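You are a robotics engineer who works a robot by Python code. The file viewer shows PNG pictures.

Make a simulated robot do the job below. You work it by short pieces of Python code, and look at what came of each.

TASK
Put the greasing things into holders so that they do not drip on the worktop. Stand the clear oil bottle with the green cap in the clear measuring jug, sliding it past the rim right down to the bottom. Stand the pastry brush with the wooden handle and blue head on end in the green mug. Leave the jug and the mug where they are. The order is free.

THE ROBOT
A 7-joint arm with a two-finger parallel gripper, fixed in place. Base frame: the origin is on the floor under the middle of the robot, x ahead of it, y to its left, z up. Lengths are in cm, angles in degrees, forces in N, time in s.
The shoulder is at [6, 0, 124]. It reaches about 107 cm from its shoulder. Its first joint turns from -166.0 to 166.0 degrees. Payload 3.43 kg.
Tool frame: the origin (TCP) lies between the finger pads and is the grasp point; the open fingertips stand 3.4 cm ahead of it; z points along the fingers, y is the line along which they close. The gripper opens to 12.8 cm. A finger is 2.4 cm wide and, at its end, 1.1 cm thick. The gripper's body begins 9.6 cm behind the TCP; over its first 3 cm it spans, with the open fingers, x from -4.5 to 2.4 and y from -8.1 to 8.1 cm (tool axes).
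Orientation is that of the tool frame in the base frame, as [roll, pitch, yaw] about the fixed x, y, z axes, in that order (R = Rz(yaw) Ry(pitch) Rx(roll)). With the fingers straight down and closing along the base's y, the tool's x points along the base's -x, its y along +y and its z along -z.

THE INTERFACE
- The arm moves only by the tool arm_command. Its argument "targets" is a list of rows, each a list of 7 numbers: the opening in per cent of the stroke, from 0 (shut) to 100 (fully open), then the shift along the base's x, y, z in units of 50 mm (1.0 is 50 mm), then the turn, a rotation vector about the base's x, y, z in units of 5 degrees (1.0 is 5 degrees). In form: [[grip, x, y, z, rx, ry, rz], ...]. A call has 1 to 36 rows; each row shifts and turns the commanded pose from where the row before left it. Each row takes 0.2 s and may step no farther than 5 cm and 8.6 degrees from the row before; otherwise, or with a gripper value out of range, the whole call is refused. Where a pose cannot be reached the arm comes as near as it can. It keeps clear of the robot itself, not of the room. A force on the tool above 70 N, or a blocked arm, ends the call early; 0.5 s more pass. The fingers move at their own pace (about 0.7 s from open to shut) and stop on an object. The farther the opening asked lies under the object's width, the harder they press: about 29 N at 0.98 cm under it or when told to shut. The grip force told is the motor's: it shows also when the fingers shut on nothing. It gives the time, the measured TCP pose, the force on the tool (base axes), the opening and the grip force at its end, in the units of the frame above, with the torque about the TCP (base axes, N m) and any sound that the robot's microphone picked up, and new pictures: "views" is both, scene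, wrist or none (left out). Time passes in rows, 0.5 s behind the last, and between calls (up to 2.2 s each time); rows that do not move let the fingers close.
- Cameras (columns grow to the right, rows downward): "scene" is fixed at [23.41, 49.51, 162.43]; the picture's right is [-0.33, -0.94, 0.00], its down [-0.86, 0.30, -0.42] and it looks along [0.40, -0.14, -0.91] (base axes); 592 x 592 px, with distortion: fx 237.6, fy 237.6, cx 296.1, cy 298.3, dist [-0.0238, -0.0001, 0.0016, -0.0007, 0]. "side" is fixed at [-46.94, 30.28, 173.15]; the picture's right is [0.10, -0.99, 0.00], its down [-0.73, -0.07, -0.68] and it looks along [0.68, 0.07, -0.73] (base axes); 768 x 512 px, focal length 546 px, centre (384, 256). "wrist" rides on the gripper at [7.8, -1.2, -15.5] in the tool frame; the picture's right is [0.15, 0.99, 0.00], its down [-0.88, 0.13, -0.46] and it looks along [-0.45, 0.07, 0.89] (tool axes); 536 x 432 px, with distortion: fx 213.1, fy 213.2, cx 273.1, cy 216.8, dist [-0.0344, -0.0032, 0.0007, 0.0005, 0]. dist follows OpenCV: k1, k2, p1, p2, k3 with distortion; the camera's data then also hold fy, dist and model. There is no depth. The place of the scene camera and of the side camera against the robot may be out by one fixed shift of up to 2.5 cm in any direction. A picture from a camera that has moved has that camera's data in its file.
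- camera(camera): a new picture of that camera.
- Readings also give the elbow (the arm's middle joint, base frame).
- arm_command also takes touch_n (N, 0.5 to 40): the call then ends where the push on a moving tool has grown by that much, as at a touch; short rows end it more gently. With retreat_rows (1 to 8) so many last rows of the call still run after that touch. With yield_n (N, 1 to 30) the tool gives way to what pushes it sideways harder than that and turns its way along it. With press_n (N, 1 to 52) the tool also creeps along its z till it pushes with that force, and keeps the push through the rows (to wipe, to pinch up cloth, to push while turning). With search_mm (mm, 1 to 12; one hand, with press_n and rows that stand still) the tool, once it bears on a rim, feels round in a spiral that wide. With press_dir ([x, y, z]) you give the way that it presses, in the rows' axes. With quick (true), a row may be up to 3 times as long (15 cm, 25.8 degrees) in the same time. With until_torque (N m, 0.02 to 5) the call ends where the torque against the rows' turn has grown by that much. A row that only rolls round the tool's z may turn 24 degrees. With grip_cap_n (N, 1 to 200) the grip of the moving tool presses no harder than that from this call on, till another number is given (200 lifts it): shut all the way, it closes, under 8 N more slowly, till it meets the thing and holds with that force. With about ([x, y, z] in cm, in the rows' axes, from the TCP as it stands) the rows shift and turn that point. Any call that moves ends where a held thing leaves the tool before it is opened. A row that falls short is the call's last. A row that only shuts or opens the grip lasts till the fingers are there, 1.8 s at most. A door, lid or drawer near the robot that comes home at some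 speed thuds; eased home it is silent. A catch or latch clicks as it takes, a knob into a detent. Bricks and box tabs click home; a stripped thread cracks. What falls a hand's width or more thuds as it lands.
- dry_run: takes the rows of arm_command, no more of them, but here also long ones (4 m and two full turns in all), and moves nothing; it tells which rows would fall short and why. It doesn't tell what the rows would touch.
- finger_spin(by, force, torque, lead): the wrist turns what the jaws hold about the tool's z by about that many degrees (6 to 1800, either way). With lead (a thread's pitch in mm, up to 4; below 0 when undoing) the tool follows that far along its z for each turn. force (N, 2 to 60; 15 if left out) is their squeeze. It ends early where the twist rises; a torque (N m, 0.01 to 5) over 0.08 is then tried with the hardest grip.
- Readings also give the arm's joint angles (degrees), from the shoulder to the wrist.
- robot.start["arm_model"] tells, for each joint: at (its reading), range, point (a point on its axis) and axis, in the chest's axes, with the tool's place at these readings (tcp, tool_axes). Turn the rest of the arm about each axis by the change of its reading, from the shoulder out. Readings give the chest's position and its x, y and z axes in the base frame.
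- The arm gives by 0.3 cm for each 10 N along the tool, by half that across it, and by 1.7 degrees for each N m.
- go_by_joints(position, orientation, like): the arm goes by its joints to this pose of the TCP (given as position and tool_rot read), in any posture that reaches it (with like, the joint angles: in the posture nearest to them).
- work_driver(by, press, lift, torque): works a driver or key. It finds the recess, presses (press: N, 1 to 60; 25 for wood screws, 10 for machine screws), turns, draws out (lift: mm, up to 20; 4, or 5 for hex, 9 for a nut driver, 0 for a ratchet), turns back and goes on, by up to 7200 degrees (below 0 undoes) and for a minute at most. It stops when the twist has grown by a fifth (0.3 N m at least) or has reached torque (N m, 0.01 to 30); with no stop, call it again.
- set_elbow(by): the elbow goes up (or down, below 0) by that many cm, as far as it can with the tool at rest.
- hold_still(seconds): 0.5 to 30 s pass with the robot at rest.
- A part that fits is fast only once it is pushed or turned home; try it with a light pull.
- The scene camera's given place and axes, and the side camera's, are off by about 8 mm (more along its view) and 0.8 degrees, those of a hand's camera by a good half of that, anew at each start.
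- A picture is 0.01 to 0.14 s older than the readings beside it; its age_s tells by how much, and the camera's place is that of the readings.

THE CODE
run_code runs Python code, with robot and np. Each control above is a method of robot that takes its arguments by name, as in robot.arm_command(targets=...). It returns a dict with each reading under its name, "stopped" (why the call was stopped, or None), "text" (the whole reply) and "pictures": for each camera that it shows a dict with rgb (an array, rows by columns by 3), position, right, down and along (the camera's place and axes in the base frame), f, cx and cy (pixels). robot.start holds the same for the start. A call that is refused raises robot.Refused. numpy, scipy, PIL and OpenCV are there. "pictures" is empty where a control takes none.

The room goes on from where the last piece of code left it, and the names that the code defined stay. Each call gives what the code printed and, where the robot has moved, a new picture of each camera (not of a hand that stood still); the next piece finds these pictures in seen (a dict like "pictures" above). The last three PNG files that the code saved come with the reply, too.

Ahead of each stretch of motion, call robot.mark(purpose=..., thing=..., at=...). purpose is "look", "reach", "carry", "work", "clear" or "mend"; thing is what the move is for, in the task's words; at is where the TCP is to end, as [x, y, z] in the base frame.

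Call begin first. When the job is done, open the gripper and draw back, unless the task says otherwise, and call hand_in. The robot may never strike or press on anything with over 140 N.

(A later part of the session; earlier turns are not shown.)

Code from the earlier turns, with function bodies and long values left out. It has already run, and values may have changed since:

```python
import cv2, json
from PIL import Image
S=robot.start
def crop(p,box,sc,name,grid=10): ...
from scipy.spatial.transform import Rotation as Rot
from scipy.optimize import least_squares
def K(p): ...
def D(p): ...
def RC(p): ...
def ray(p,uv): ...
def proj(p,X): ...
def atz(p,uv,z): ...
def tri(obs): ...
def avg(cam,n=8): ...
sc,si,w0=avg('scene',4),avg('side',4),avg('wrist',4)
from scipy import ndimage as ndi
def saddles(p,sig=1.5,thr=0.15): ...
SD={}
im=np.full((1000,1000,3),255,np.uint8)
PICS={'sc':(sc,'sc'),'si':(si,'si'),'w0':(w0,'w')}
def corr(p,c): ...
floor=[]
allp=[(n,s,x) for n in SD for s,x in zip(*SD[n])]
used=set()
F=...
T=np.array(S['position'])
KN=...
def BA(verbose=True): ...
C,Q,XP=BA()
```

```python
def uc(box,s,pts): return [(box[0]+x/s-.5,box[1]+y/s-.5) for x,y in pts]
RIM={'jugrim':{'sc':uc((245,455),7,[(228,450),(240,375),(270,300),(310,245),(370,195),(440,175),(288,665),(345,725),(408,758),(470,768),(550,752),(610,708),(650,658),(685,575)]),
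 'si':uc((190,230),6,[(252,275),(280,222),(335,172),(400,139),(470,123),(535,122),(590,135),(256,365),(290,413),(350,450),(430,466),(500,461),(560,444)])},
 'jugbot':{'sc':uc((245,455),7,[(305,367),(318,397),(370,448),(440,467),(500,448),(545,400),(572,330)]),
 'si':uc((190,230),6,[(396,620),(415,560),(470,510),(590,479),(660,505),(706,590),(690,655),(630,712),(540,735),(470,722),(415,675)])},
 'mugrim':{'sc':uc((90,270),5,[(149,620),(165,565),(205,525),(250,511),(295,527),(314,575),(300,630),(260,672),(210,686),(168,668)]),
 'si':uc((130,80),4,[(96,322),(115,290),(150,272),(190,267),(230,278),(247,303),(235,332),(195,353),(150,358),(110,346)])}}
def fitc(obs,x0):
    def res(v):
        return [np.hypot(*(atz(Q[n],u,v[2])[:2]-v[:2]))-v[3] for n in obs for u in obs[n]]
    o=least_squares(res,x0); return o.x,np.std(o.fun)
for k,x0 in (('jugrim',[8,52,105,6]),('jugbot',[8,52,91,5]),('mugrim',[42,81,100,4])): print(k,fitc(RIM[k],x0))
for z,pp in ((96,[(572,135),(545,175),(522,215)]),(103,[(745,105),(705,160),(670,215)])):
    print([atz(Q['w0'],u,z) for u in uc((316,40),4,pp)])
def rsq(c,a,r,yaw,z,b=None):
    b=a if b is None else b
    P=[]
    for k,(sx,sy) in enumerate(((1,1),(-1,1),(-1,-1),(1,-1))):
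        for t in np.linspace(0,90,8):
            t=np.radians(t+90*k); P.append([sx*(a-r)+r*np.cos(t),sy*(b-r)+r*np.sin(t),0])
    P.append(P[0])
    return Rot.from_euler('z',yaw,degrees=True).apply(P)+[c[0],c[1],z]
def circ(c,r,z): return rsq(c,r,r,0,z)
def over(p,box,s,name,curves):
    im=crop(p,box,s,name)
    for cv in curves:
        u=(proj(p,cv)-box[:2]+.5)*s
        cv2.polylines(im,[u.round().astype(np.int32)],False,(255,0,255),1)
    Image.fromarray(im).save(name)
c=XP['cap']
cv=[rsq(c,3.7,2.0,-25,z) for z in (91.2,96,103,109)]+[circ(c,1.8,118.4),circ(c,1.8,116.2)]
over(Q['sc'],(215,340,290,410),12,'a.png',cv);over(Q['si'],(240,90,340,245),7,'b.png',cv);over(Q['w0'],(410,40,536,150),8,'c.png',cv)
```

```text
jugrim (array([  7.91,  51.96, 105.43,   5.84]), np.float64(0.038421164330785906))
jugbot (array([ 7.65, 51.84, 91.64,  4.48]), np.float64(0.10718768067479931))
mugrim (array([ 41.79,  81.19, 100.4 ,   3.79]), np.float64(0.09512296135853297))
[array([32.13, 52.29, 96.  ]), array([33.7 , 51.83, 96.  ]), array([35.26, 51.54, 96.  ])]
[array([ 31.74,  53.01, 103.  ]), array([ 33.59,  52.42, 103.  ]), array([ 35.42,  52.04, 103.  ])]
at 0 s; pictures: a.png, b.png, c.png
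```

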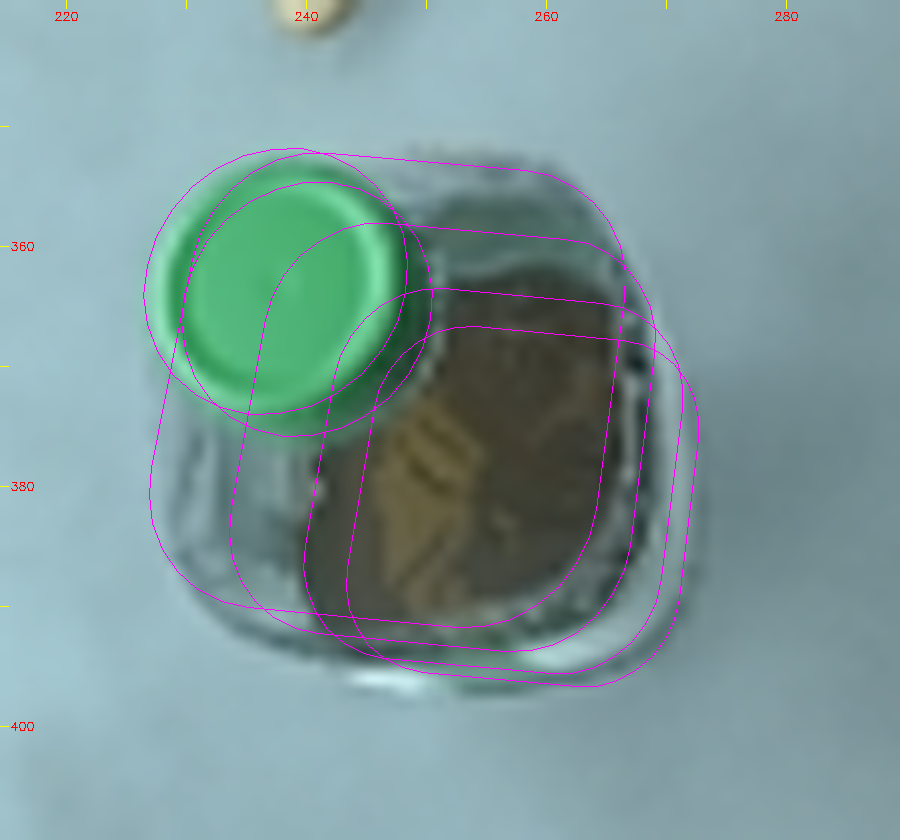

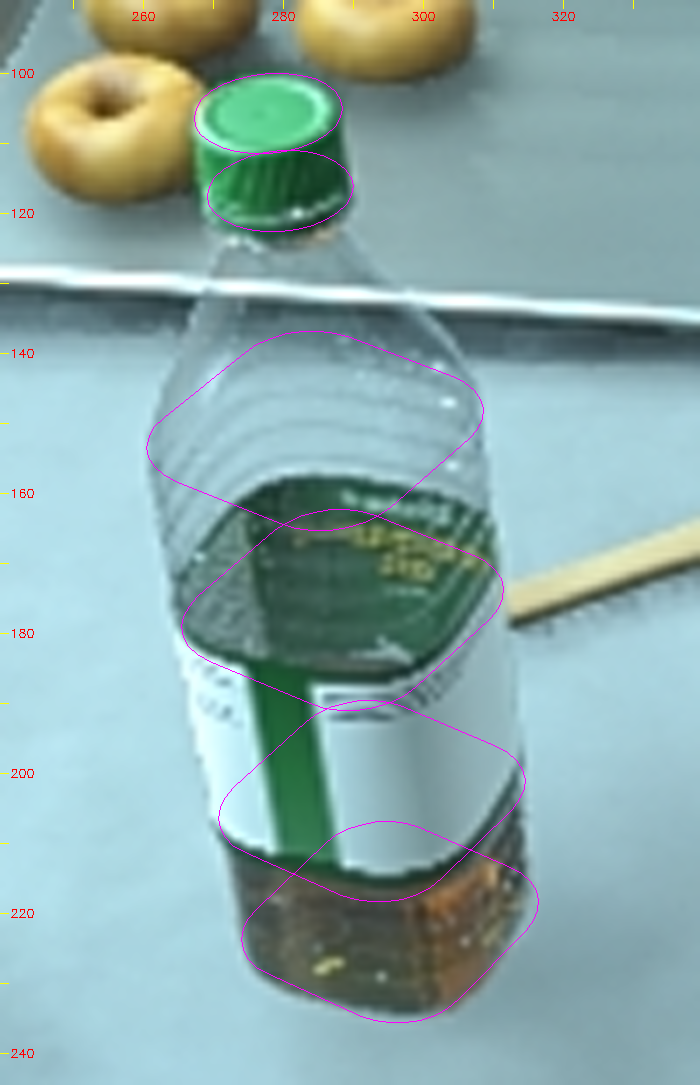

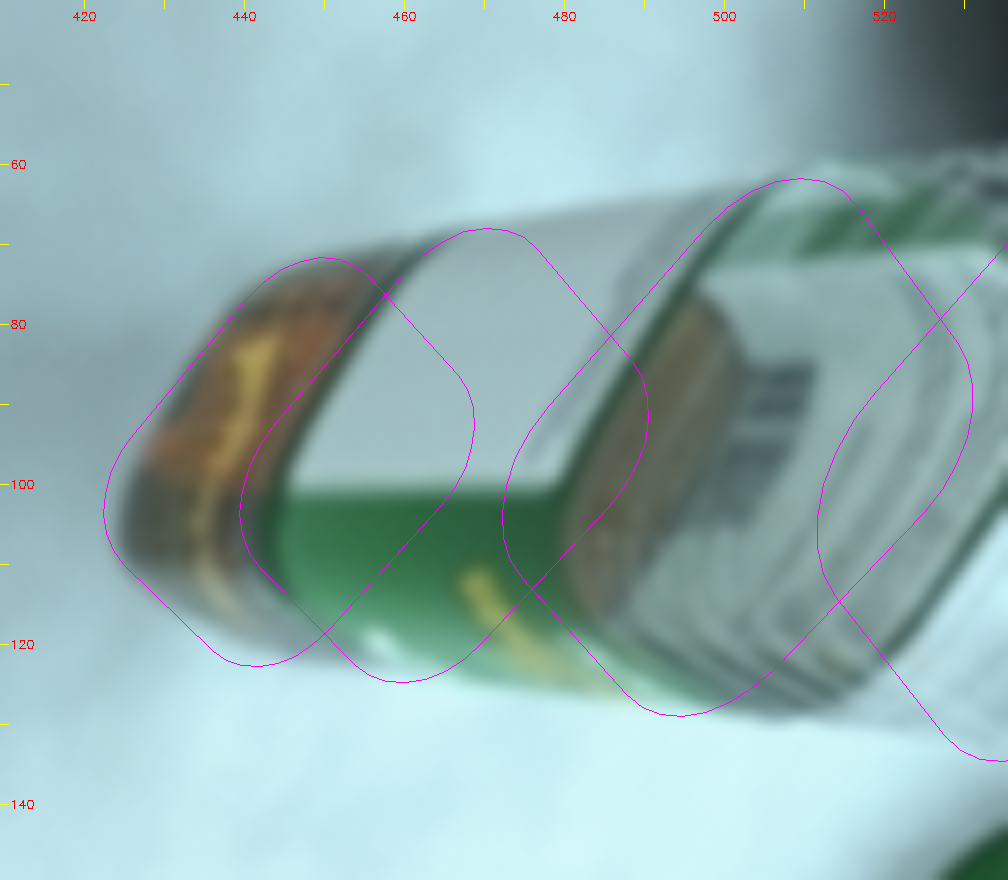

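```python
LAB={'si':uc((240,90),7,[(173,612),(195,565),(245,507),(285,483),(340,475),(400,480),(460,495),(492,525),(478,595),(440,648),(400,672),(340,672),(280,664),(215,648)]),
'w0':uc((410,40),8,[(765,192),(715,255),(670,325),(620,400),(578,470),(560,530),(572,590),(610,630)])}
def sres(v):
    r=[]
    for n in LAB:
        for u in LAB[n]:
            d=Rot.from_euler('z',-v[4],degrees=True).apply(atz(Q[n],u,v[2])-[v[0],v[1],v[2]])
            r.append((abs(d[0])**v[5]+abs(d[1])**v[5])**(1/v[5])-v[3])
    return r
o=least_squares(sres,[35.2,55.2,104,3.7,-15,3.5]);print(o.x,o.fun.std(), 'rmax',o.x[3]*2**(.5-1/o.x[5]))
AM=S['arm_model'];CH=np.array(S['chest position'])
def fk(q):
    R=np.eye(3);t=np.zeros(3);pts=[]
    for i in range(7):
        p=np.array(AM['point'][i]);a=np.array(AM['axis'][i]);pts.append(R@p+t+CH)
        Ri=Rot.from_rotvec(a*np.radians(q[i]-AM['at'][i])).as_matrix()
        t=t+R@(p-Ri@p);R=R@Ri
    return R@np.array(AM['tcp'])+t+CH,R@np.array(AM['tool_axes']).T,np.array(pts)
lo,hi=np.array(AM['range']).T
def ik(p,R,q0):
    def res(q):
        a,b,_=fk(q);return np.r_[a-p,30*Rot.from_matrix(b@R.T).as_rotvec(),0.002*(q-q0)]
    o=least_squares(res,np.clip(q0,lo+.1,hi-.1),bounds=(lo,hi));return o.x,np.linalg.norm(o.fun[:6])
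def ori(az,down,up=True):
    a,d=np.radians([az,down]);h=np.array([np.cos(a),np.sin(a),0]);z=h*np.cos(d)-np.array([0,0,np.sin(d)])
    x=h*np.sin(d)+np.array([0,0,np.cos(d)])
    if not up:x=-x
    return np.c_[x,np.cross(z,x),z]
q0=np.array(S['joint angles'])
for up in (True,False):
  for dn in (15,30):
    q=q0;print(up,dn)
    for p,az in (([32,43,112],75),([35.2,55.2,109],75),([35.2,55.2,128],75),([7.9,52,128],105),([7.9,52,109],105)):
        q,e=ik(np.array(p),ori(az,dn,up),q);print(p,q.round(),round(e,2),fk(q)[2][[3,5]].round().tolist())
```

```text
[ 34.96  55.06 104.47   3.95 -11.24   3.31] 0.12952455791391423 rmax 4.529700839652337
True 15
[32, 43, 112] [   0.   20.  -48.  147. -146.   81.    3.] 2.89 [[24.0, 3.0, 84.0], [29.0, 21.0, 118.0]]
[35.2, 55.2, 109] [ -11.   25.  -50.  134. -159.   71.    8.] 0.0 [[26.0, 7.0, 86.0], [29.0, 32.0, 116.0]]
[35.2, 55.2, 128] [ -21.   54.  -37.  133. -147.   90.   25.] 0.0 [[39.0, 16.0, 101.0], [29.0, 32.0, 134.0]]
[7.9, 52, 128] [ -35.   56.  -41.  147. -135.   92.   34.] 0.0 [[35.0, 24.0, 102.0], [14.0, 29.0, 134.0]]
[7.9, 52, 109] [ -28.   14.  -49.  147. -149.   79.   -3.] 0.53 [[16.0, 9.0, 82.0], [14.0, 29.0, 115.0]]
True 30
[32, 43, 112] [  -1.   40.  -52.  147. -140.   98.   23.] 1.3 [[36.0, 4.0, 92.0], [28.0, 23.0, 125.0]]
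[35.2, 55.2, 109] [ -10.   42.  -56.  131. -151.   87.   22.] 0.0 [[36.0, 9.0, 93.0], [30.0, 34.0, 122.0]]
[35.2, 55.2, 128] [ -20.   66.  -40.  126. -134.  100.   33.] 0.0 [[44.0, 16.0, 109.0], [30.0, 34.0, 141.0]]
[7.9, 52, 128] [ -35.   69.  -41.  140. -120.  100.   42.] 0.0 [[39.0, 26.0, 111.0], [14.0, 31.0, 141.0]]
[7.9, 52, 109] [ -19.   43.  -68.  146. -143.   88.   27.] 0.0 [[34.0, 14.0, 93.0], [14.0, 31.0, 122.0]]
False 15
[32, 43, 112] [  24.   59.  -88.  147. -155.   58. -136.] 2.88 [[42.0, -11.0, 101.0], [29.0, 21.0, 118.0]]
[35.2, 55.2, 109] [   8.   56.  -85.  134. -164.   59. -134.] 0.0 [[42.0, -1.0, 100.0], [29.0, 32.0, 115.0]]
[35.2, 55.2, 128] [  -0.   77.  -64.  133. -142.   70. -128.] 0.0 [[49.0, 4.0, 116.0], [29.0, 32.0, 134.0]]
[7.9, 52, 128] [ -15.   80.  -63.  147. -134.   68. -122.] 0.0 [[47.0, 15.0, 119.0], [14.0, 29.0, 134.0]]
[7.9, 52, 109] [  -4.   58.  -94.  147. -162.   57. -134.] 0.52 [[42.0, 7.0, 101.0], [14.0, 29.0, 115.0]]
False 30
[32, 43, 112] [  17.   78.  -82.  147. -138.   68. -123.] 1.3 [[48.0, -9.0, 116.0], [28.0, 23.0, 125.0]]
[35.2, 55.2, 109] [   4.   76.  -85.  131. -146.   65. -123.] 0.0 [[48.0, 1.0, 114.0], [30.0, 34.0, 122.0]]
[35.2, 55.2, 128] [   0.   92.  -65.  126. -121.   71. -126.] 0.0 [[49.0, 4.0, 127.0], [30.0, 34.0, 141.0]]
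[7.9, 52, 128] [ -14.   96.  -62.  140. -114.   67. -122.] 0.0 [[47.0, 14.0, 130.0], [14.0, 31.0, 141.0]]
[7.9, 52, 109] [ -11.   76.  -88.  146. -145.   66. -123.] 0.0 [[47.0, 12.0, 113.0], [14.0, 31.0, 122.0]]
at 0 s; pictures: none, as the robot has not moved
```

```python
from scipy.spatial.transform import Slerp
from scipy.interpolate import PchipInterpolator
CUR={'p':np.array(S['position'],float),'R':Rot.from_euler('xyz',S['tool_rot'],degrees=True).as_matrix(),'g':100}
def plan(wps,step=3.5,astep=7,start=None,blend=0):
    s=start or CUR
    P=[s['p']]+[np.array(w[0],float) for w in wps];Rs=Rot.from_matrix([s['R']]+[w[1] for w in wps]);G=[s['g']]+[w[2] for w in wps]
    L=[max(np.linalg.norm(P[i+1]-P[i])/step,np.degrees((Rs[i+1]*Rs[i].inv()).magnitude())/astep,1e-3) for i in range(len(wps))]
    t=np.r_[0,np.cumsum(L)];n=int(np.ceil(t[-1]+1)) if t[-1]>1 else 1
    w=np.ones(n)
    if n>2:w[0]=w[-1]=.5
    ts=np.clip(np.r_[0,np.cumsum(w)]/w.sum()*t[-1],0,t[-1])
    ps=np.array([np.interp(ts,t,np.array(P)[:,k]) for k in range(3)]).T;rs=Slerp(t,Rs)(ts);gs=np.interp(ts,t,G)
    for _ in range(blend): ps[1:-1]=.25*ps[:-2]+.5*ps[1:-1]+.25*ps[2:]
    rows=[[float(gs[i+1]),*((ps[i+1]-ps[i])/5).tolist(),*(np.degrees((rs[i+1]*rs[i].inv()).as_rotvec())/5).tolist()] for i in range(n)]
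    return rows,{'p':P[-1],'R':wps[-1][1],'g':G[-1]}
def go(wps,step=3.5,astep=7,blend=0,**kw):
    global CUR
    rows,e=plan(wps,step,astep,blend=blend)
    r=robot.arm_command(targets=rows,**kw);CUR=e
    if r['stopped']: CUR={'p':np.array(r['position'],float),'R':Rot.from_euler('xyz',r['tool_rot'],degrees=True).as_matrix(),'g':e['g']}
    print(r['text']);return r
Rb=ori(167,18)
W=[([46.5,52.5,112],Rb,100),([35.1,55.1,108.7],Rb,100),([35.1,55.1,127],Rb,100),([7.9,52,127],ori(150,18),100),([7.9,52,109],ori(150,18),100)]
q=q0
for p,R,g in W+[([50,53,94],ori(124,120),30),([41.8,81.2,120],ori(124,30),30),([41.8,81.2,107],ori(124,30),30)]:
    q,e=ik(np.array(p),R,q);print(p,q.round(),round(e,2),fk(q)[2][[3,5]].round().tolist())
print(robot.dry_run(targets=plan(W,5,8)[0])['text'])
```

```text
[46.5, 52.5, 112] [-18.  78. -64.  43. -44. 112. -89.] 0.0 [[46.0, 17.0, 117.0], [70.0, 47.0, 120.0]]
[35.1, 55.1, 108.7] [-14.  69. -67.  68. -46.  96. -79.] 0.0 [[45.0, 14.0, 110.0], [58.0, 50.0, 116.0]]
[35.1, 55.1, 127] [-17.  82. -60.  67. -37.  97. -67.] 0.0 [[47.0, 16.0, 120.0], [58.0, 50.0, 135.0]]
[7.9, 52, 127] [ -9.  81. -67. 122. -59.  46. -26.] 0.0 [[48.0, 11.0, 119.0], [29.0, 40.0, 135.0]]
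[7.9, 52, 109] [ -4.  67. -85. 123. -69.  43. -39.] 0.0 [[46.0, 7.0, 107.0], [29.0, 40.0, 117.0]]
[50, 53, 94] [ -32.   96. -115.   64.  -88.   97.  -30.] 0.0 [[41.0, 26.0, 127.0], [43.0, 63.0, 116.0]]
[41.8, 81.2, 120] [-35.  89. -69.  41. -59.  65. -56.] 0.0 [[40.0, 28.0, 125.0], [54.0, 63.0, 133.0]]
[41.8, 81.2, 107] [-34.  80. -71.  43. -60.  59. -63.] 0.0 [[40.0, 27.0, 118.0], [54.0, 63.0, 120.0]]
every row is in reach
at 0 s; pictures: scene, wrist, side
```

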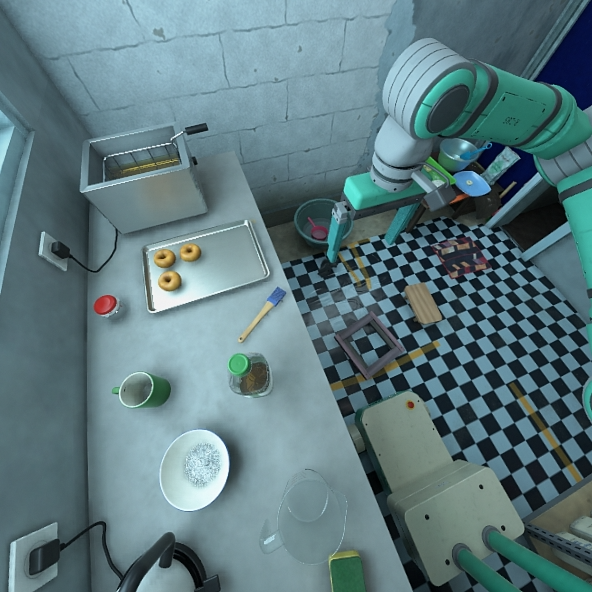

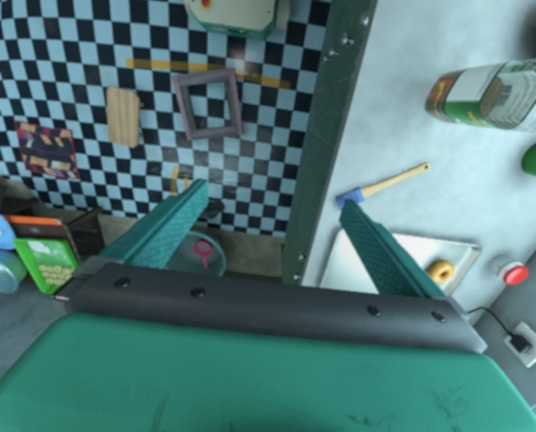

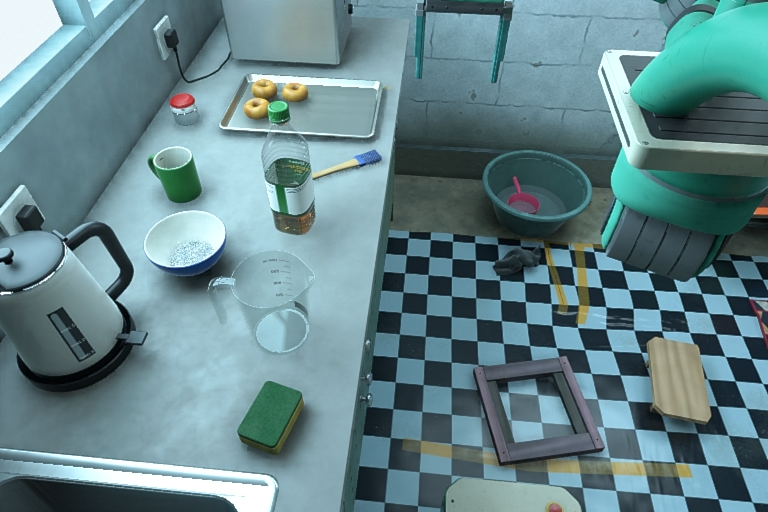

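```python
robot.mark(purpose='reach',thing='clear oil bottle with the green cap',at=[35.1,55.1,108.7])
r1=go([([45.8,52.6,112.1],Rb,100)])
```

```text
time: 2.9
position: [45.81, 52.64, 112.05]
tool_rot: [179.9, -72.3, 167.0]
wrist_force: [-0.6, -0.2, 0.6]
moment: [0.01, 0.01, -0.03]
gripper_width: 12.79
grip_force: 0.0
joint angles: [-16.6, 80.5, -73.5, 44.8, -35.6, 108.1, -91.0]
elbow: [46.3, 16.09, 117.92]
joints allow a turn about the tool's z of: [290.0, -80.0]
chest position: [6.02, 0.07, 123.96]
chest axes: [[1.0, -0.0002, 0.0], [0.0002, 1.0, -0.0001], [0.0, 0.0001, 1.0]]
at 3 s; pictures: scene, wrist, side
```

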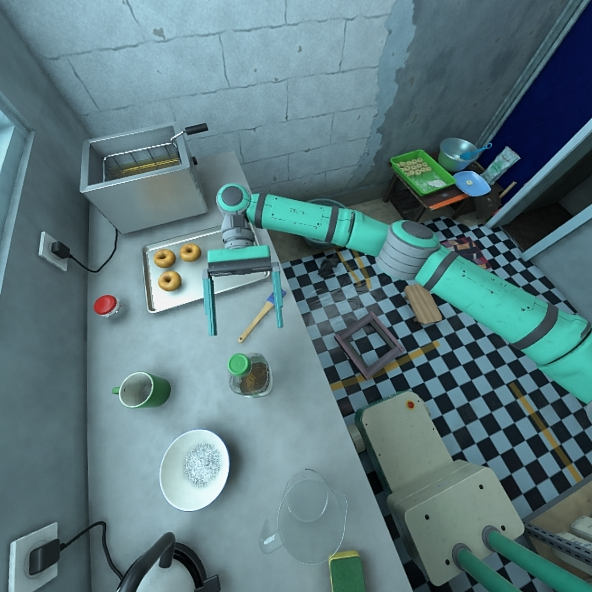

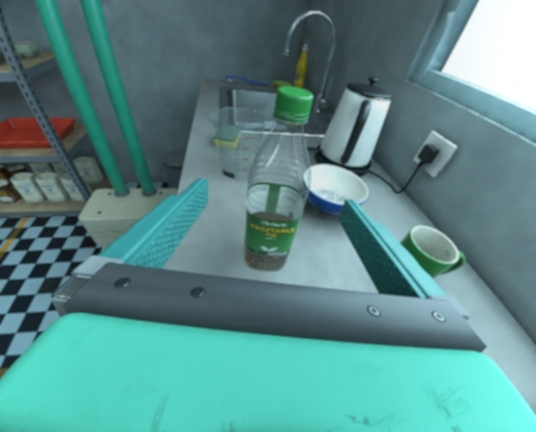

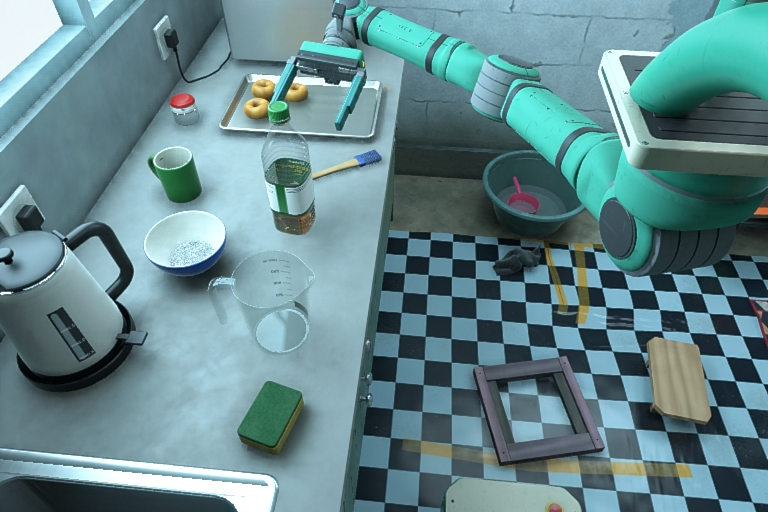

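```python
w1=seen['wrist'];sc1=seen['scene'];si1=seen['side']
def TR(r): return np.array(r['position']),Rot.from_euler('xyz',r['tool_rot'],degrees=True).as_matrix()
def sup(c,a,n,yaw,z):
    t=np.linspace(0,2*np.pi,61);x=np.cos(t);y=np.sin(t);k=a/(abs(x)**n+abs(y)**n)**(1/n)
    return Rot.from_euler('z',yaw,degrees=True).apply(np.c_[k*x,k*y,0*x])+[c[0],c[1],z]
def tips(r):
    p,R=TR(r);w=r['gripper_width']/2
    return [np.array([[x,s*y,3.4] for x,y in ((-1.2,w),(1.2,w),(1.2,w+1.1),(-1.2,w+1.1),(-1.2,w))])@R.T+p for s in (1,-1)]
c=[35.1,55.1]
cv=[sup(c,3.85,3.3,-13,z) for z in (91.5,104.4,109)]+[circ(c,1.75,118.4),circ([7.91,51.96],5.84,105.43),circ([7.7,51.85],4.5,91.6),circ([41.79,81.19],3.8,100.4)]+tips(r1)
over(corr(w1,C[2]),(190,70,480,290),4,'a.png',cv)
over(corr(sc1,C[0]),(195,290,295,350),10,'b.png',tips(r1))
over(corr(si1,C[1]),(260,70,370,140),9,'c.png',tips(r1))
```

```text
at 3 s; pictures: a.png, b.png, c.png
```

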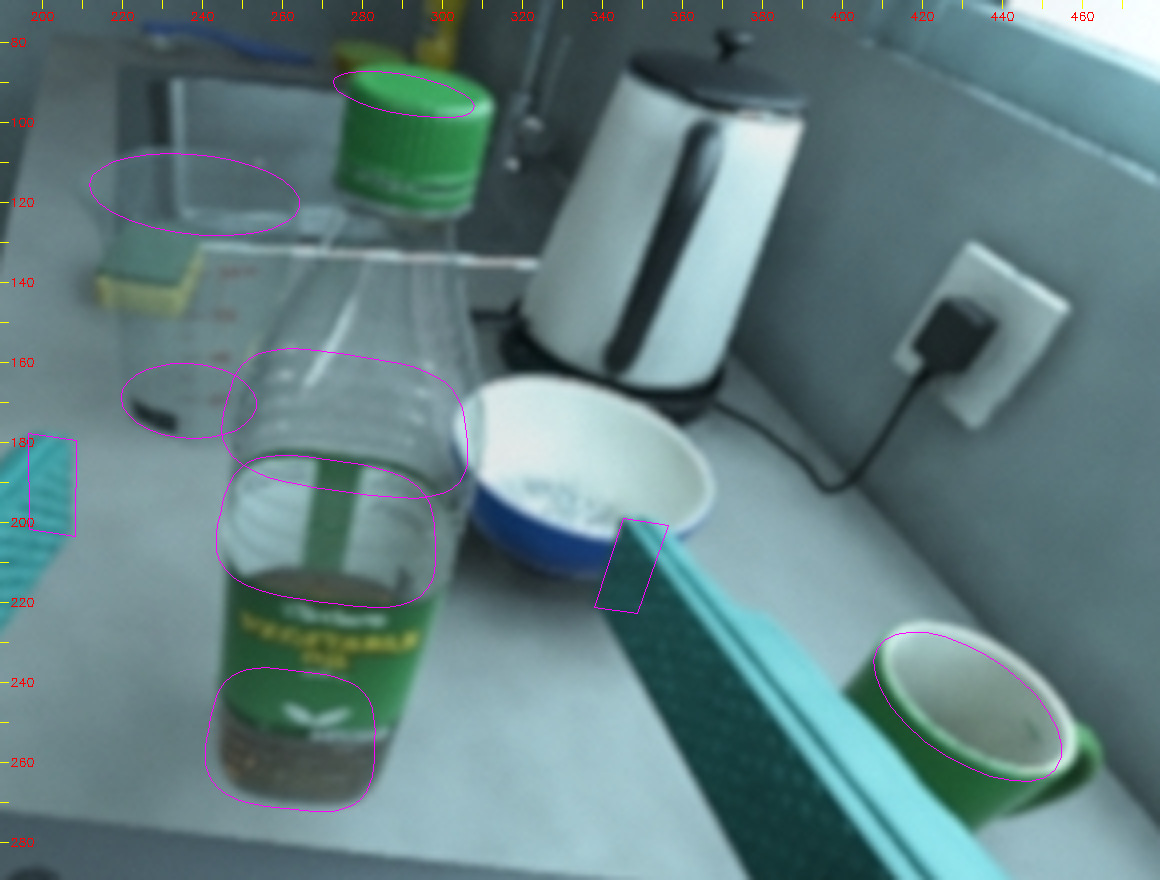

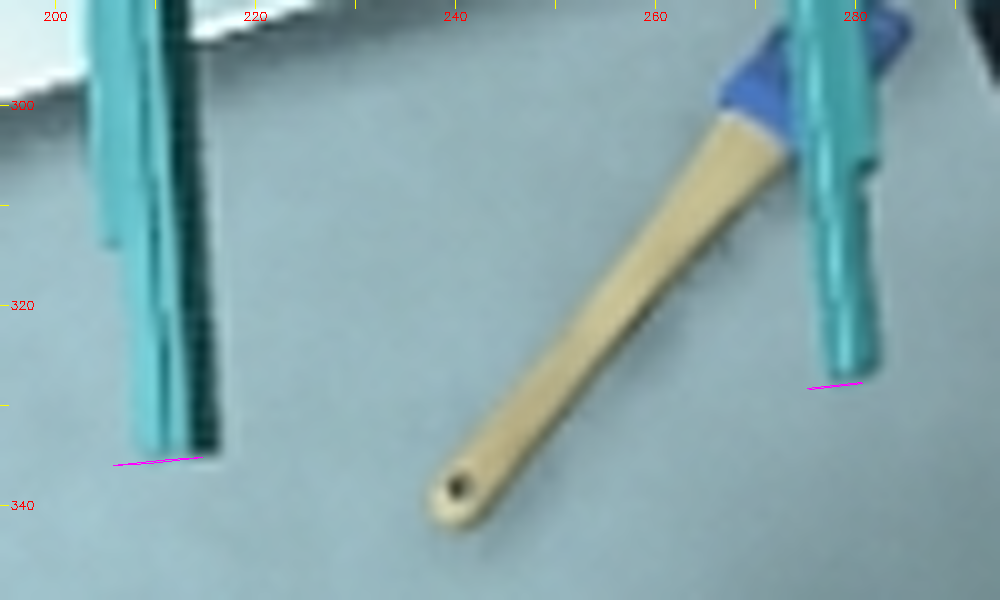

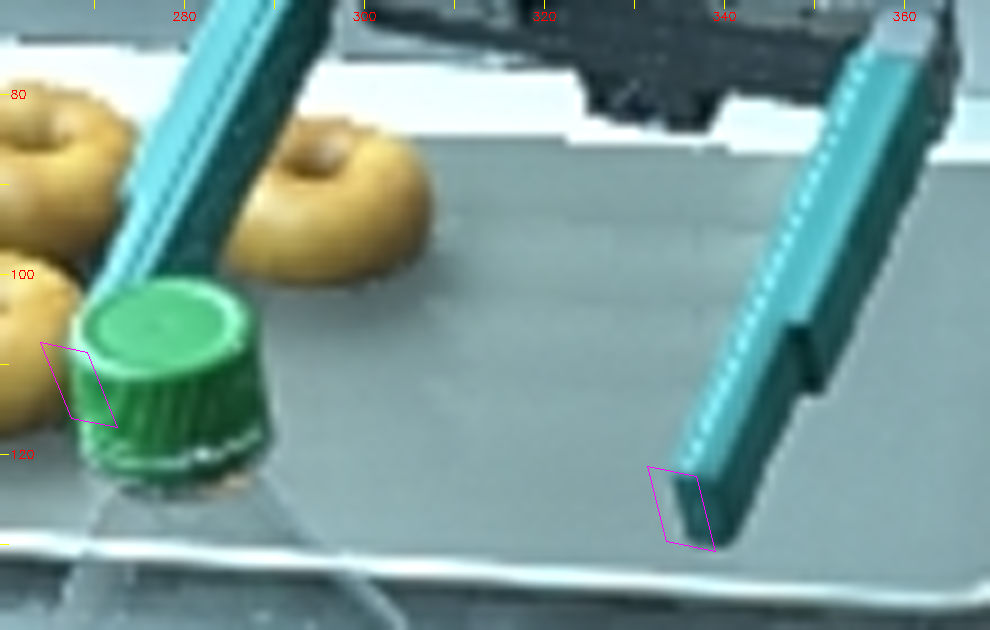

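```python
PICS['w1']=(w1,'w')
F['cap']['w1']=(294.5,91.7);F['mug']['w1']=(433.5,244.3)
p,R=TR(r1)
print(R[:,1])
KN+=[('sc',p+R@[-1.2,6.4,3.4],(216.5,335)),('sc',p+R@[1.2,7.5,3.4],(208.2,335)),('sc',p+R@[1.2,-6.95,3.4],(279.8,327)),
('si',p+R@[1.2,-6.95,3.4],(336.8,122.3)),('si',p+R@[-1.2,-6.95,3.4],(338.5,130.3))]
C,Q,XP=BA()
for k,x0 in (('jugrim',[8,52,105,6]),('jugbot',[8,52,91,5]),('mugrim',[42,81,100,4])): print(k,fitc(RIM[k],x0))
LAB['w1']=uc((190,70),4,[(250,468),(290,454),(350,457),(405,466),(435,485),(300,601),(360,607),(410,607),(255,592)])
o=least_squares(sres,[35.2,55.2,104,3.7,-15,3.5]);print(o.x,o.fun.std(), 'rmax',o.x[3]*2**(.5-1/o.x[5]))
```

```text
[0.23 0.97 0.  ]
[[-0.88 -0.07  4.01 -0.34 -1.54 -0.64]
 [ 0.05  1.07  3.07  0.21 -0.78 -0.06]
 [ 0.14 -0.11  0.03 -0.1   0.77  0.05]] 42.053777930353924
cap [ 35.17  55.59 118.67] {'sc': [-0.3, 0.3], 'si': [-0.0, -0.7], 'w1': [-0.3, 0.2]}
hole [48.19 56.93 91.99] {'sc': [-0.0, -0.0], 'w0': [-0.0, -0.0]}
hc1 [57.76 39.66 92.03] {'sc': [0.4, -0.1], 'si': [-0.1, 0.2], 'w0': [0.2, 0.2]}
hc2 [60.67 41.54 92.01] {'sc': [-0.0, 0.0], 'si': [0.0, -0.0]}
hb1 [54.62 44.39 91.84] {'sc': [0.3, -0.3], 'si': [0.0, 0.3], 'w0': [0.3, 0.1]}
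hb2 [57.47 46.26 91.88] {'sc': [-0.2, -0.4], 'si': [-0.2, -0.1], 'w0': [-0.2, -0.5]}
red [69.78 90.42 96.54] {'sc': [-0.6, 0.0], 'si': [0.3, -0.2], 'w0': [-0.1, -0.5]}
don [74.08 73.35 92.67] {'sc': [-0.5, -0.1], 'si': [0.3, -0.0], 'w0': [-0.0, -0.3]}
don2 [83.25 73.65 92.75] {'sc': [-0.1, 0.1], 'si': [0.1, -0.0]}
don3 [82.87 65.22 92.61] {'sc': [-0.1, 0.1], 'si': [0.1, -0.0]}
spot [90.49 40.88 90.94] {'sc': [0.1, -0.1], 'si': [-0.1, 0.0]}
mug [ 41.98  81.79 100.38] {'sc': [-0.2, -0.3], 'si': [-0.1, 0.0], 'w1': [-0.2, -0.0]}
jugb [ 7.56 52.4  91.37] {'sc': [0.2, -0.1], 'si': [-0.2, 0.0]}
spout [  8.27  45.46 105.79] {'sc': [0.0, -0.0], 'si': [-0.1, 0.0]}
button [  5.76 -10.58  22.86] {'sc': [-0.2, -0.2], 'si': [0.1, 0.0], 'w0': [0.1, -0.1]}
w0 [ 0.22 -1.25]
w0 [-0.05  0.2 ]
w0 [-2.3  -1.62]
w0 [-2.82 -0.35]
si [0.7  0.21]
si [0.06 0.31]
sc [ 1.34 -0.51]
sc [-0.99 -1.64]
sc [-0.54  0.23]
sc [0.13 0.03]
sc [-0.34  0.89]
sc [-0.41  0.5 ]
si [-1.02 -0.06]
si [-0.64  0.18]
jugrim (array([  7.72,  52.49, 105.49,   5.88]), np.float64(0.029811206367842374))
jugbot (array([ 7.45, 52.37, 91.65,  4.51]), np.float64(0.1197299429835138))
mugrim (array([ 41.97,  81.68, 100.41,   3.81]), np.float64(0.09396286931200354))
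[ 35.06  55.56 104.42   4.   -10.7    3.34] 0.14947750592723874 rmax 4.592608229038692
at 3 s; pictures: none, as the robot has not moved
```

```python
Rb=ori(168,18)
robot.mark(purpose='reach',thing='clear oil bottle with the green cap',at=[35.15,55.55,108.6])
rows,e=plan([([35.15,55.55,108.6],Rb,92)],step=2.5)
rows+=[[80,0,0,0,0,0,0]]+[[0,0,0,0,0,0,0]]*2
r2=robot.arm_command(targets=rows,grip_cap_n=18);CUR=e;CUR['g']=0
print(r2['text'])
```

```text
time: 6.6
position: [35.23, 55.72, 108.65]
tool_rot: [179.9, -71.9, 168.2]
wrist_force: [0.5, -1.0, 0.2]
mean force: [0.03, -0.34, 1.14]
moment: [0.03, -0.01, 0.02]
gripper_width: 7.8
grip_force: 16.6
joint angles: [-14.1, 75.4, -76.5, 65.3, -36.8, 92.9, -85.0]
elbow: [46.18, 14.06, 113.87]
joints allow a turn about the tool's z of: [290.0, -100.0]
chest position: [6.02, 0.07, 123.96]
chest axes: [[1.0, -0.0002, 0.0001], [0.0002, 1.0, -0.0001], [-0.0001, 0.0001, 1.0]]
at 7 s; pictures: scene, wrist, side
```

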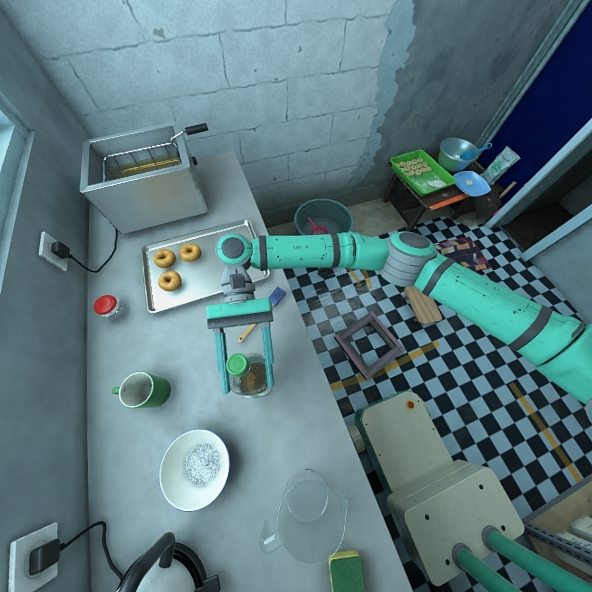

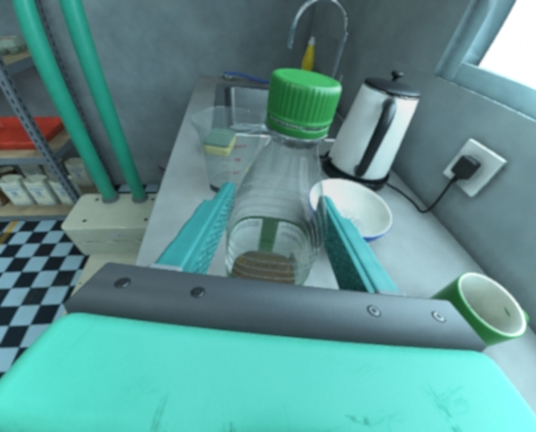

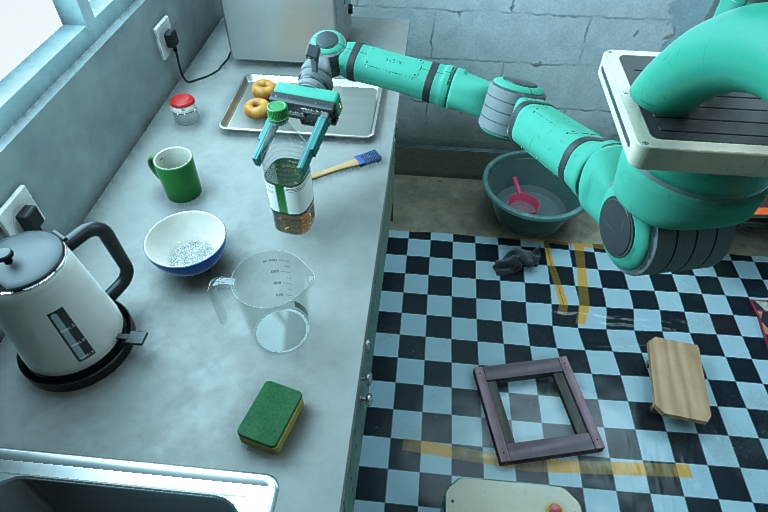

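```python
w2=seen['wrist']
robot.mark(purpose='carry',thing='clear oil bottle with the green cap',at=[7.65,52.45,109])
W=[([35.15,55.55,113],Rb,0),([32.5,55.25,120.5],Rb,0),([26,54.5,125.5],Rb,0),([18,53.6,126.3],Rb,0),([7.65,52.45,125.3],Rb,0)]
t=robot.dry_run(targets=plan(W,3)[0])['text'];print(t)
if 'every row' in t: r3=go(W,step=3,blend=1)
```

```text
every row is in reach
time: 8.4
position: [29.47, 54.88, 122.94]
tool_rot: [179.8, -71.9, 168.0]
wrist_force: [-0.2, -0.5, 0.1]
moment: [-0.01, 0.0, -0.01]
gripper_width: 5.46
grip_force: 0.0
joint angles: [-12.2, 83.5, -71.3, 78.5, -30.9, 85.8, -70.9]
elbow: [47.56, 13.04, 120.35]
joints allow a turn about the tool's z of: [210.0, -120.0]
chest position: [5.86, -0.09, 123.97]
chest axes: [[1.0, -0.0006, 0.0001], [0.0006, 1.0, -0.0001], [-0.0001, 0.0001, 1.0]]
stopped in row 7: the held thing left the tool; the commanded pose is now the measured one
at 9 s; pictures: scene, wrist, side
```

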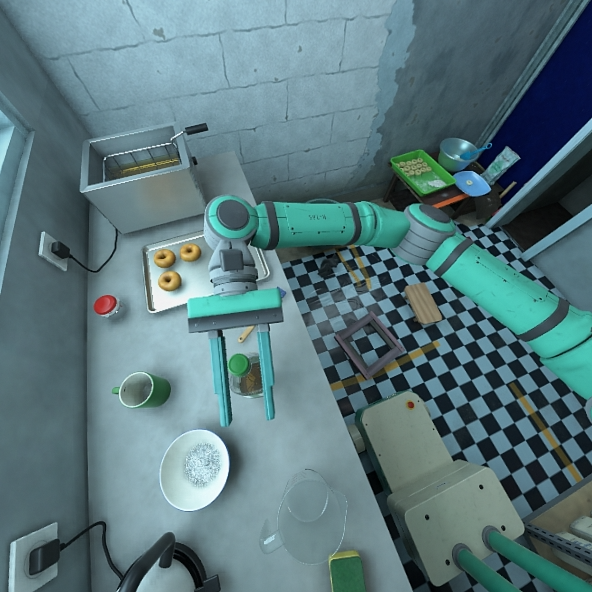

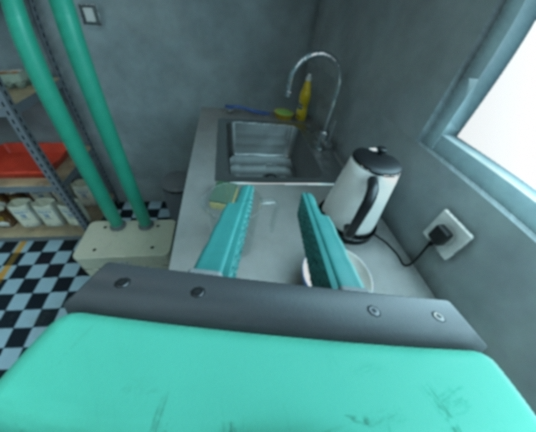

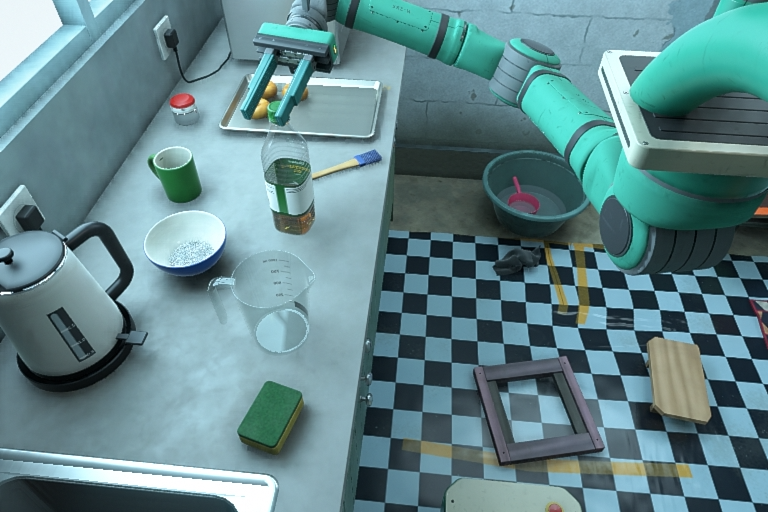

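```python
w3=seen['wrist'];sc3=seen['scene'];si3=seen['side']
def rect(p,c,name=None,s=30,z0=90,z1=121,enh=True):
    v=np.array(c[:2])-p['position'][:2];v/=np.linalg.norm(v);e=np.array([v[1],-v[0],0])
    u,z=np.meshgrid(np.arange(-6,6,1/s),np.arange(z1,z0,-1/s))
    X=np.array([c[0],c[1],0])+u.reshape(-1,1)*e+z.reshape(-1,1)*[0,0,1]
    m=proj(p,X).reshape(*u.shape,2).astype(np.float32)
    im=cv2.remap(p['rgb'],m[...,0],m[...,1],cv2.INTER_CUBIC)
    for k in range(z0,z1):
        y=int((z1-k)*s);cv2.line(im,(0,y),(12,y),(255,0,0),1);cv2.putText(im,str(k),(14,y+4),0,.4,(255,0,0),1)
        for a in (-4,0,4): cv2.circle(im,(int((6+a)*s),y),1,(255,0,255),-1)
    return im
c=[35.15,55.58]
Image.fromarray(np.hstack([rect(Q['si'],c),rect(Q['w1'],c),rect(corr(w2,C[2]),c),rect(corr(si3,C[1]),c)])).save('a.png')
crop(w2,(200,55,380,295),4,'b.png')
Image.fromarray(np.hstack([crop(sc,(215,340,290,410),8,'c.png'),crop(sc3,(215,340,290,410),8,'c.png')])).save('c.png')
```

```text
at 9 s; pictures: a.png, b.png, c.png
```

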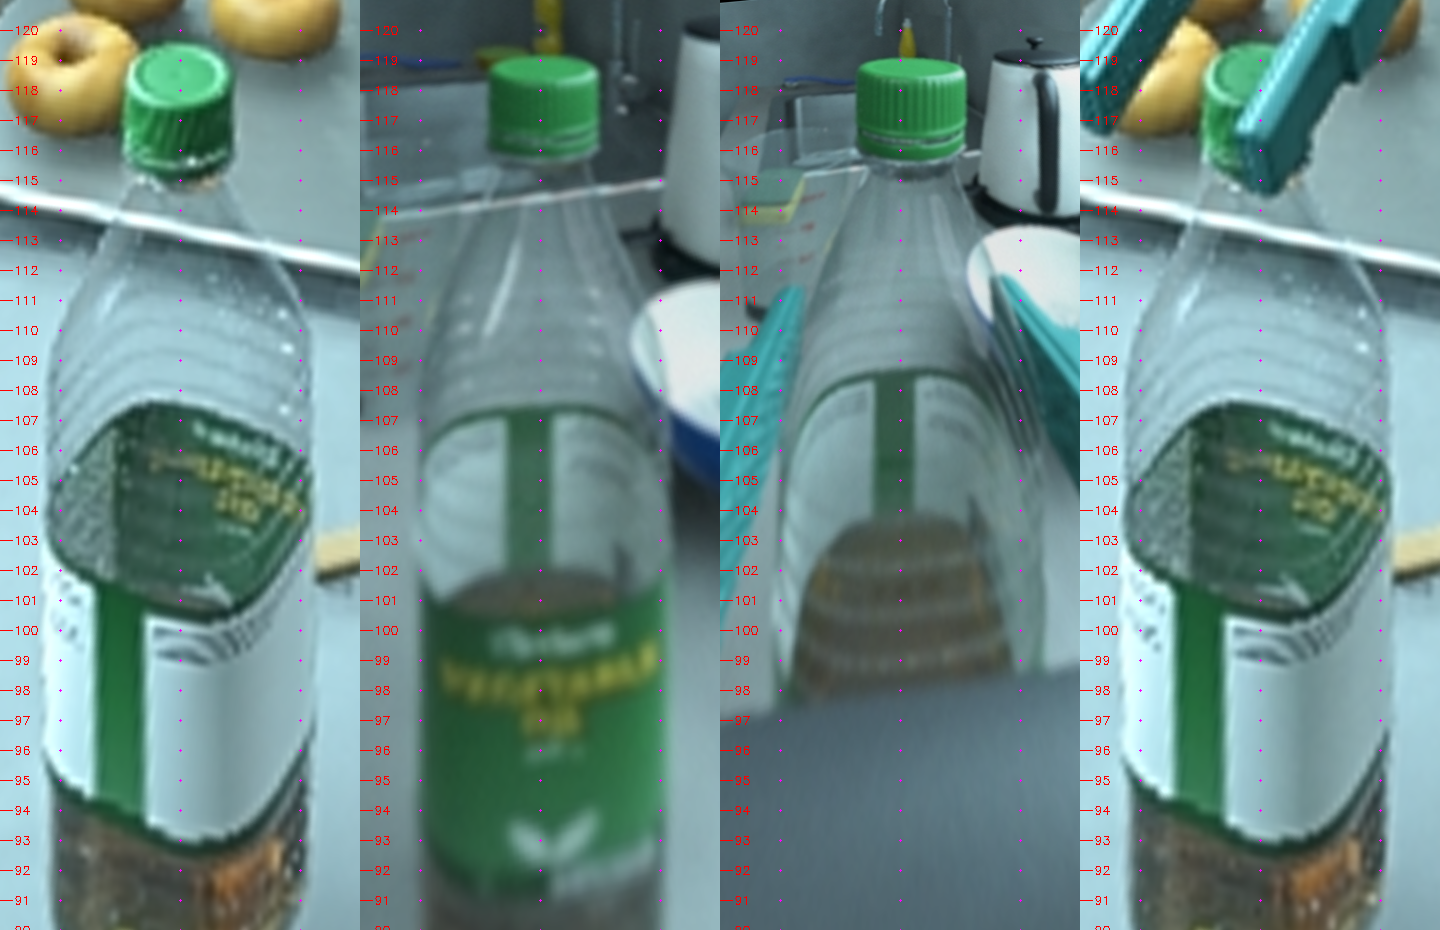

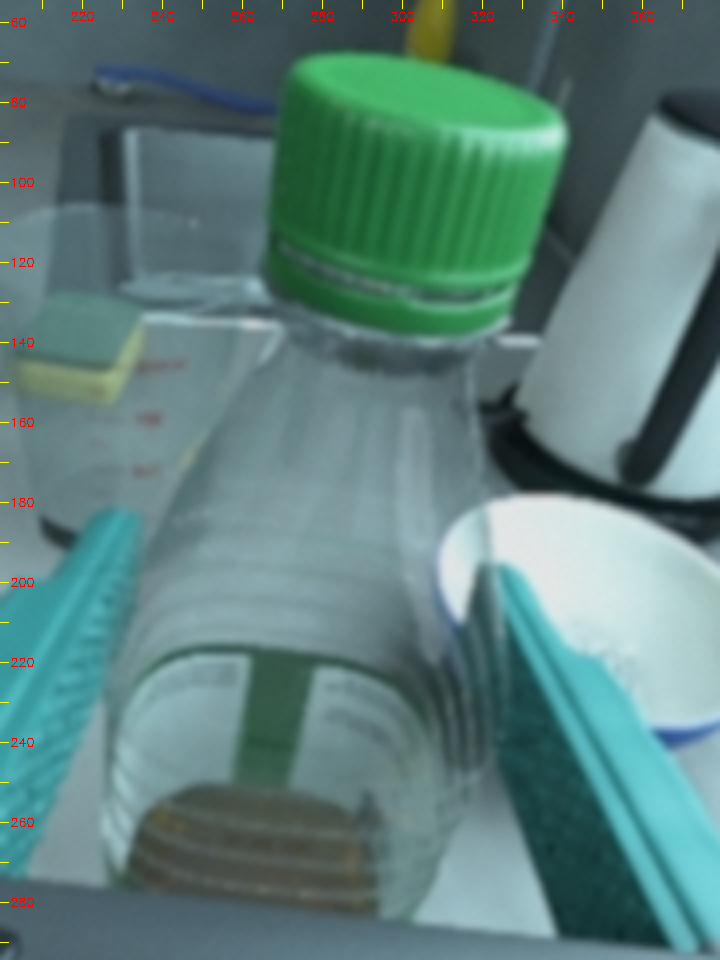

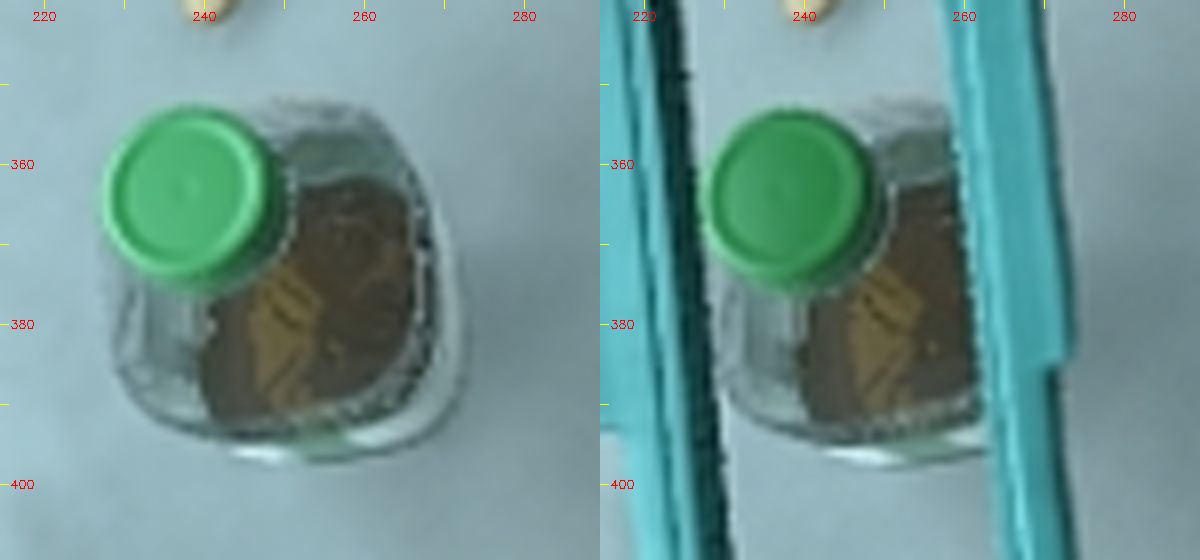

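```python
robot.mark(purpose='mend',thing='clear oil bottle with the green cap',at=[35.1,55.6,116.9])
CUR['g']=50
rows,e=plan([([35.1,55.6,116.9],Rb,52)],step=2.5)
rows+=[[48,0,0,0,0,0,0]]+[[0,0,0,0,0,0,0]]*2
r4=robot.arm_command(targets=rows,grip_cap_n=200);CUR=e;CUR['g']=0
print(r4['text'])
```

```text
time: 11.9
position: [35.03, 55.62, 116.98]
tool_rot: [-179.6, -72.1, 167.4]
wrist_force: [0.6, 0.3, 1.4]
mean force: [0.03, 0.3, 0.52]
moment: [-0.16, 0.03, 0.01]
gripper_width: 3.56
grip_force: 28.8
joint angles: [-14.0, 80.3, -72.7, 67.3, -33.5, 93.3, -78.5]
elbow: [46.74, 14.41, 118.01]
joints allow a turn about the tool's z of: [290.0, -110.0]
chest position: [5.99, 0.01, 123.94]
chest axes: [[1.0, -0.0001, 0.0001], [0.0001, 1.0, -0.0001], [-0.0001, 0.0001, 1.0]]
at 12 s; pictures: scene, wrist, side
```

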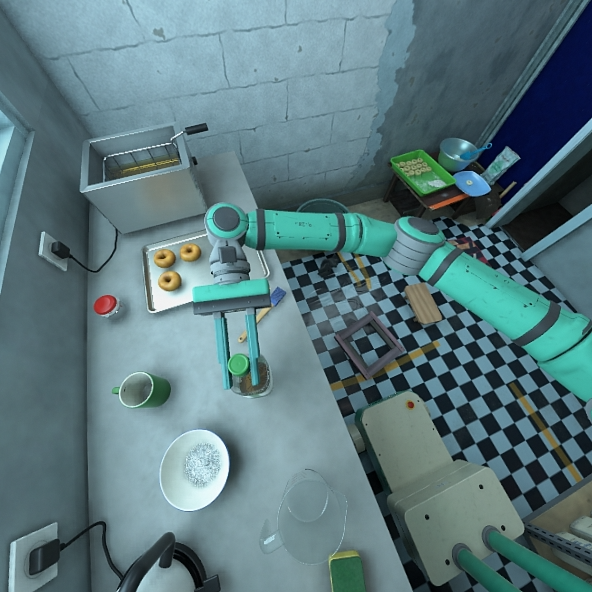

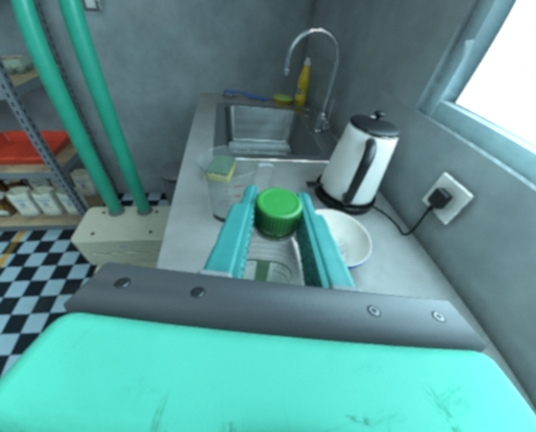

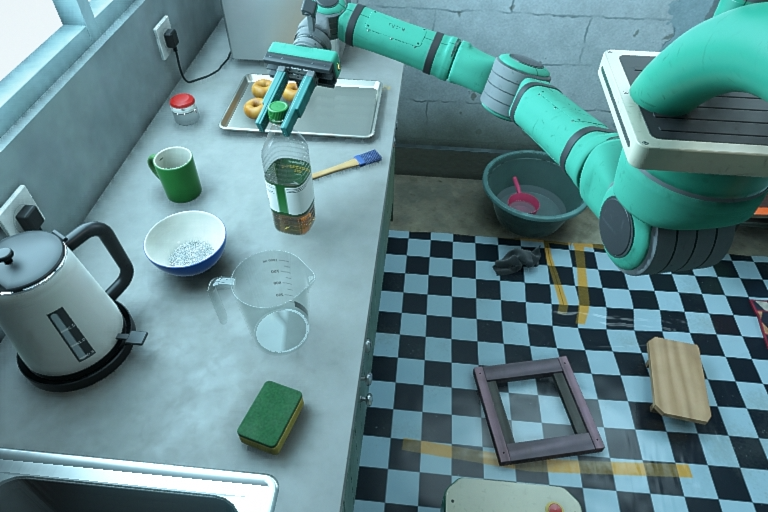

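```python
w4=seen['wrist']
robot.mark(purpose='carry',thing='clear oil bottle with the green cap',at=[7.65,52.45,117.3])
r5=go([([35.1,55.6,119.9],Rb,0)],step=1)
```

```text
time: 13.1
position: [35.21, 55.67, 119.91]
tool_rot: [179.9, -72.0, 167.9]
wrist_force: [-0.2, 0.0, -3.5]
moment: [0.0, 0.01, 0.0]
gripper_width: 3.56
grip_force: 29.1
joint angles: [-14.5, 82.3, -71.2, 66.8, -32.4, 93.9, -76.6]
elbow: [46.89, 14.22, 119.47]
joints allow a turn about the tool's z of: [290.0, -110.0]
chest position: [5.99, 0.02, 123.94]
chest axes: [[1.0, -0.0002, 0.0], [0.0002, 1.0, -0.0001], [0.0, 0.0001, 1.0]]
at 13 s; pictures: scene, wrist, side
```

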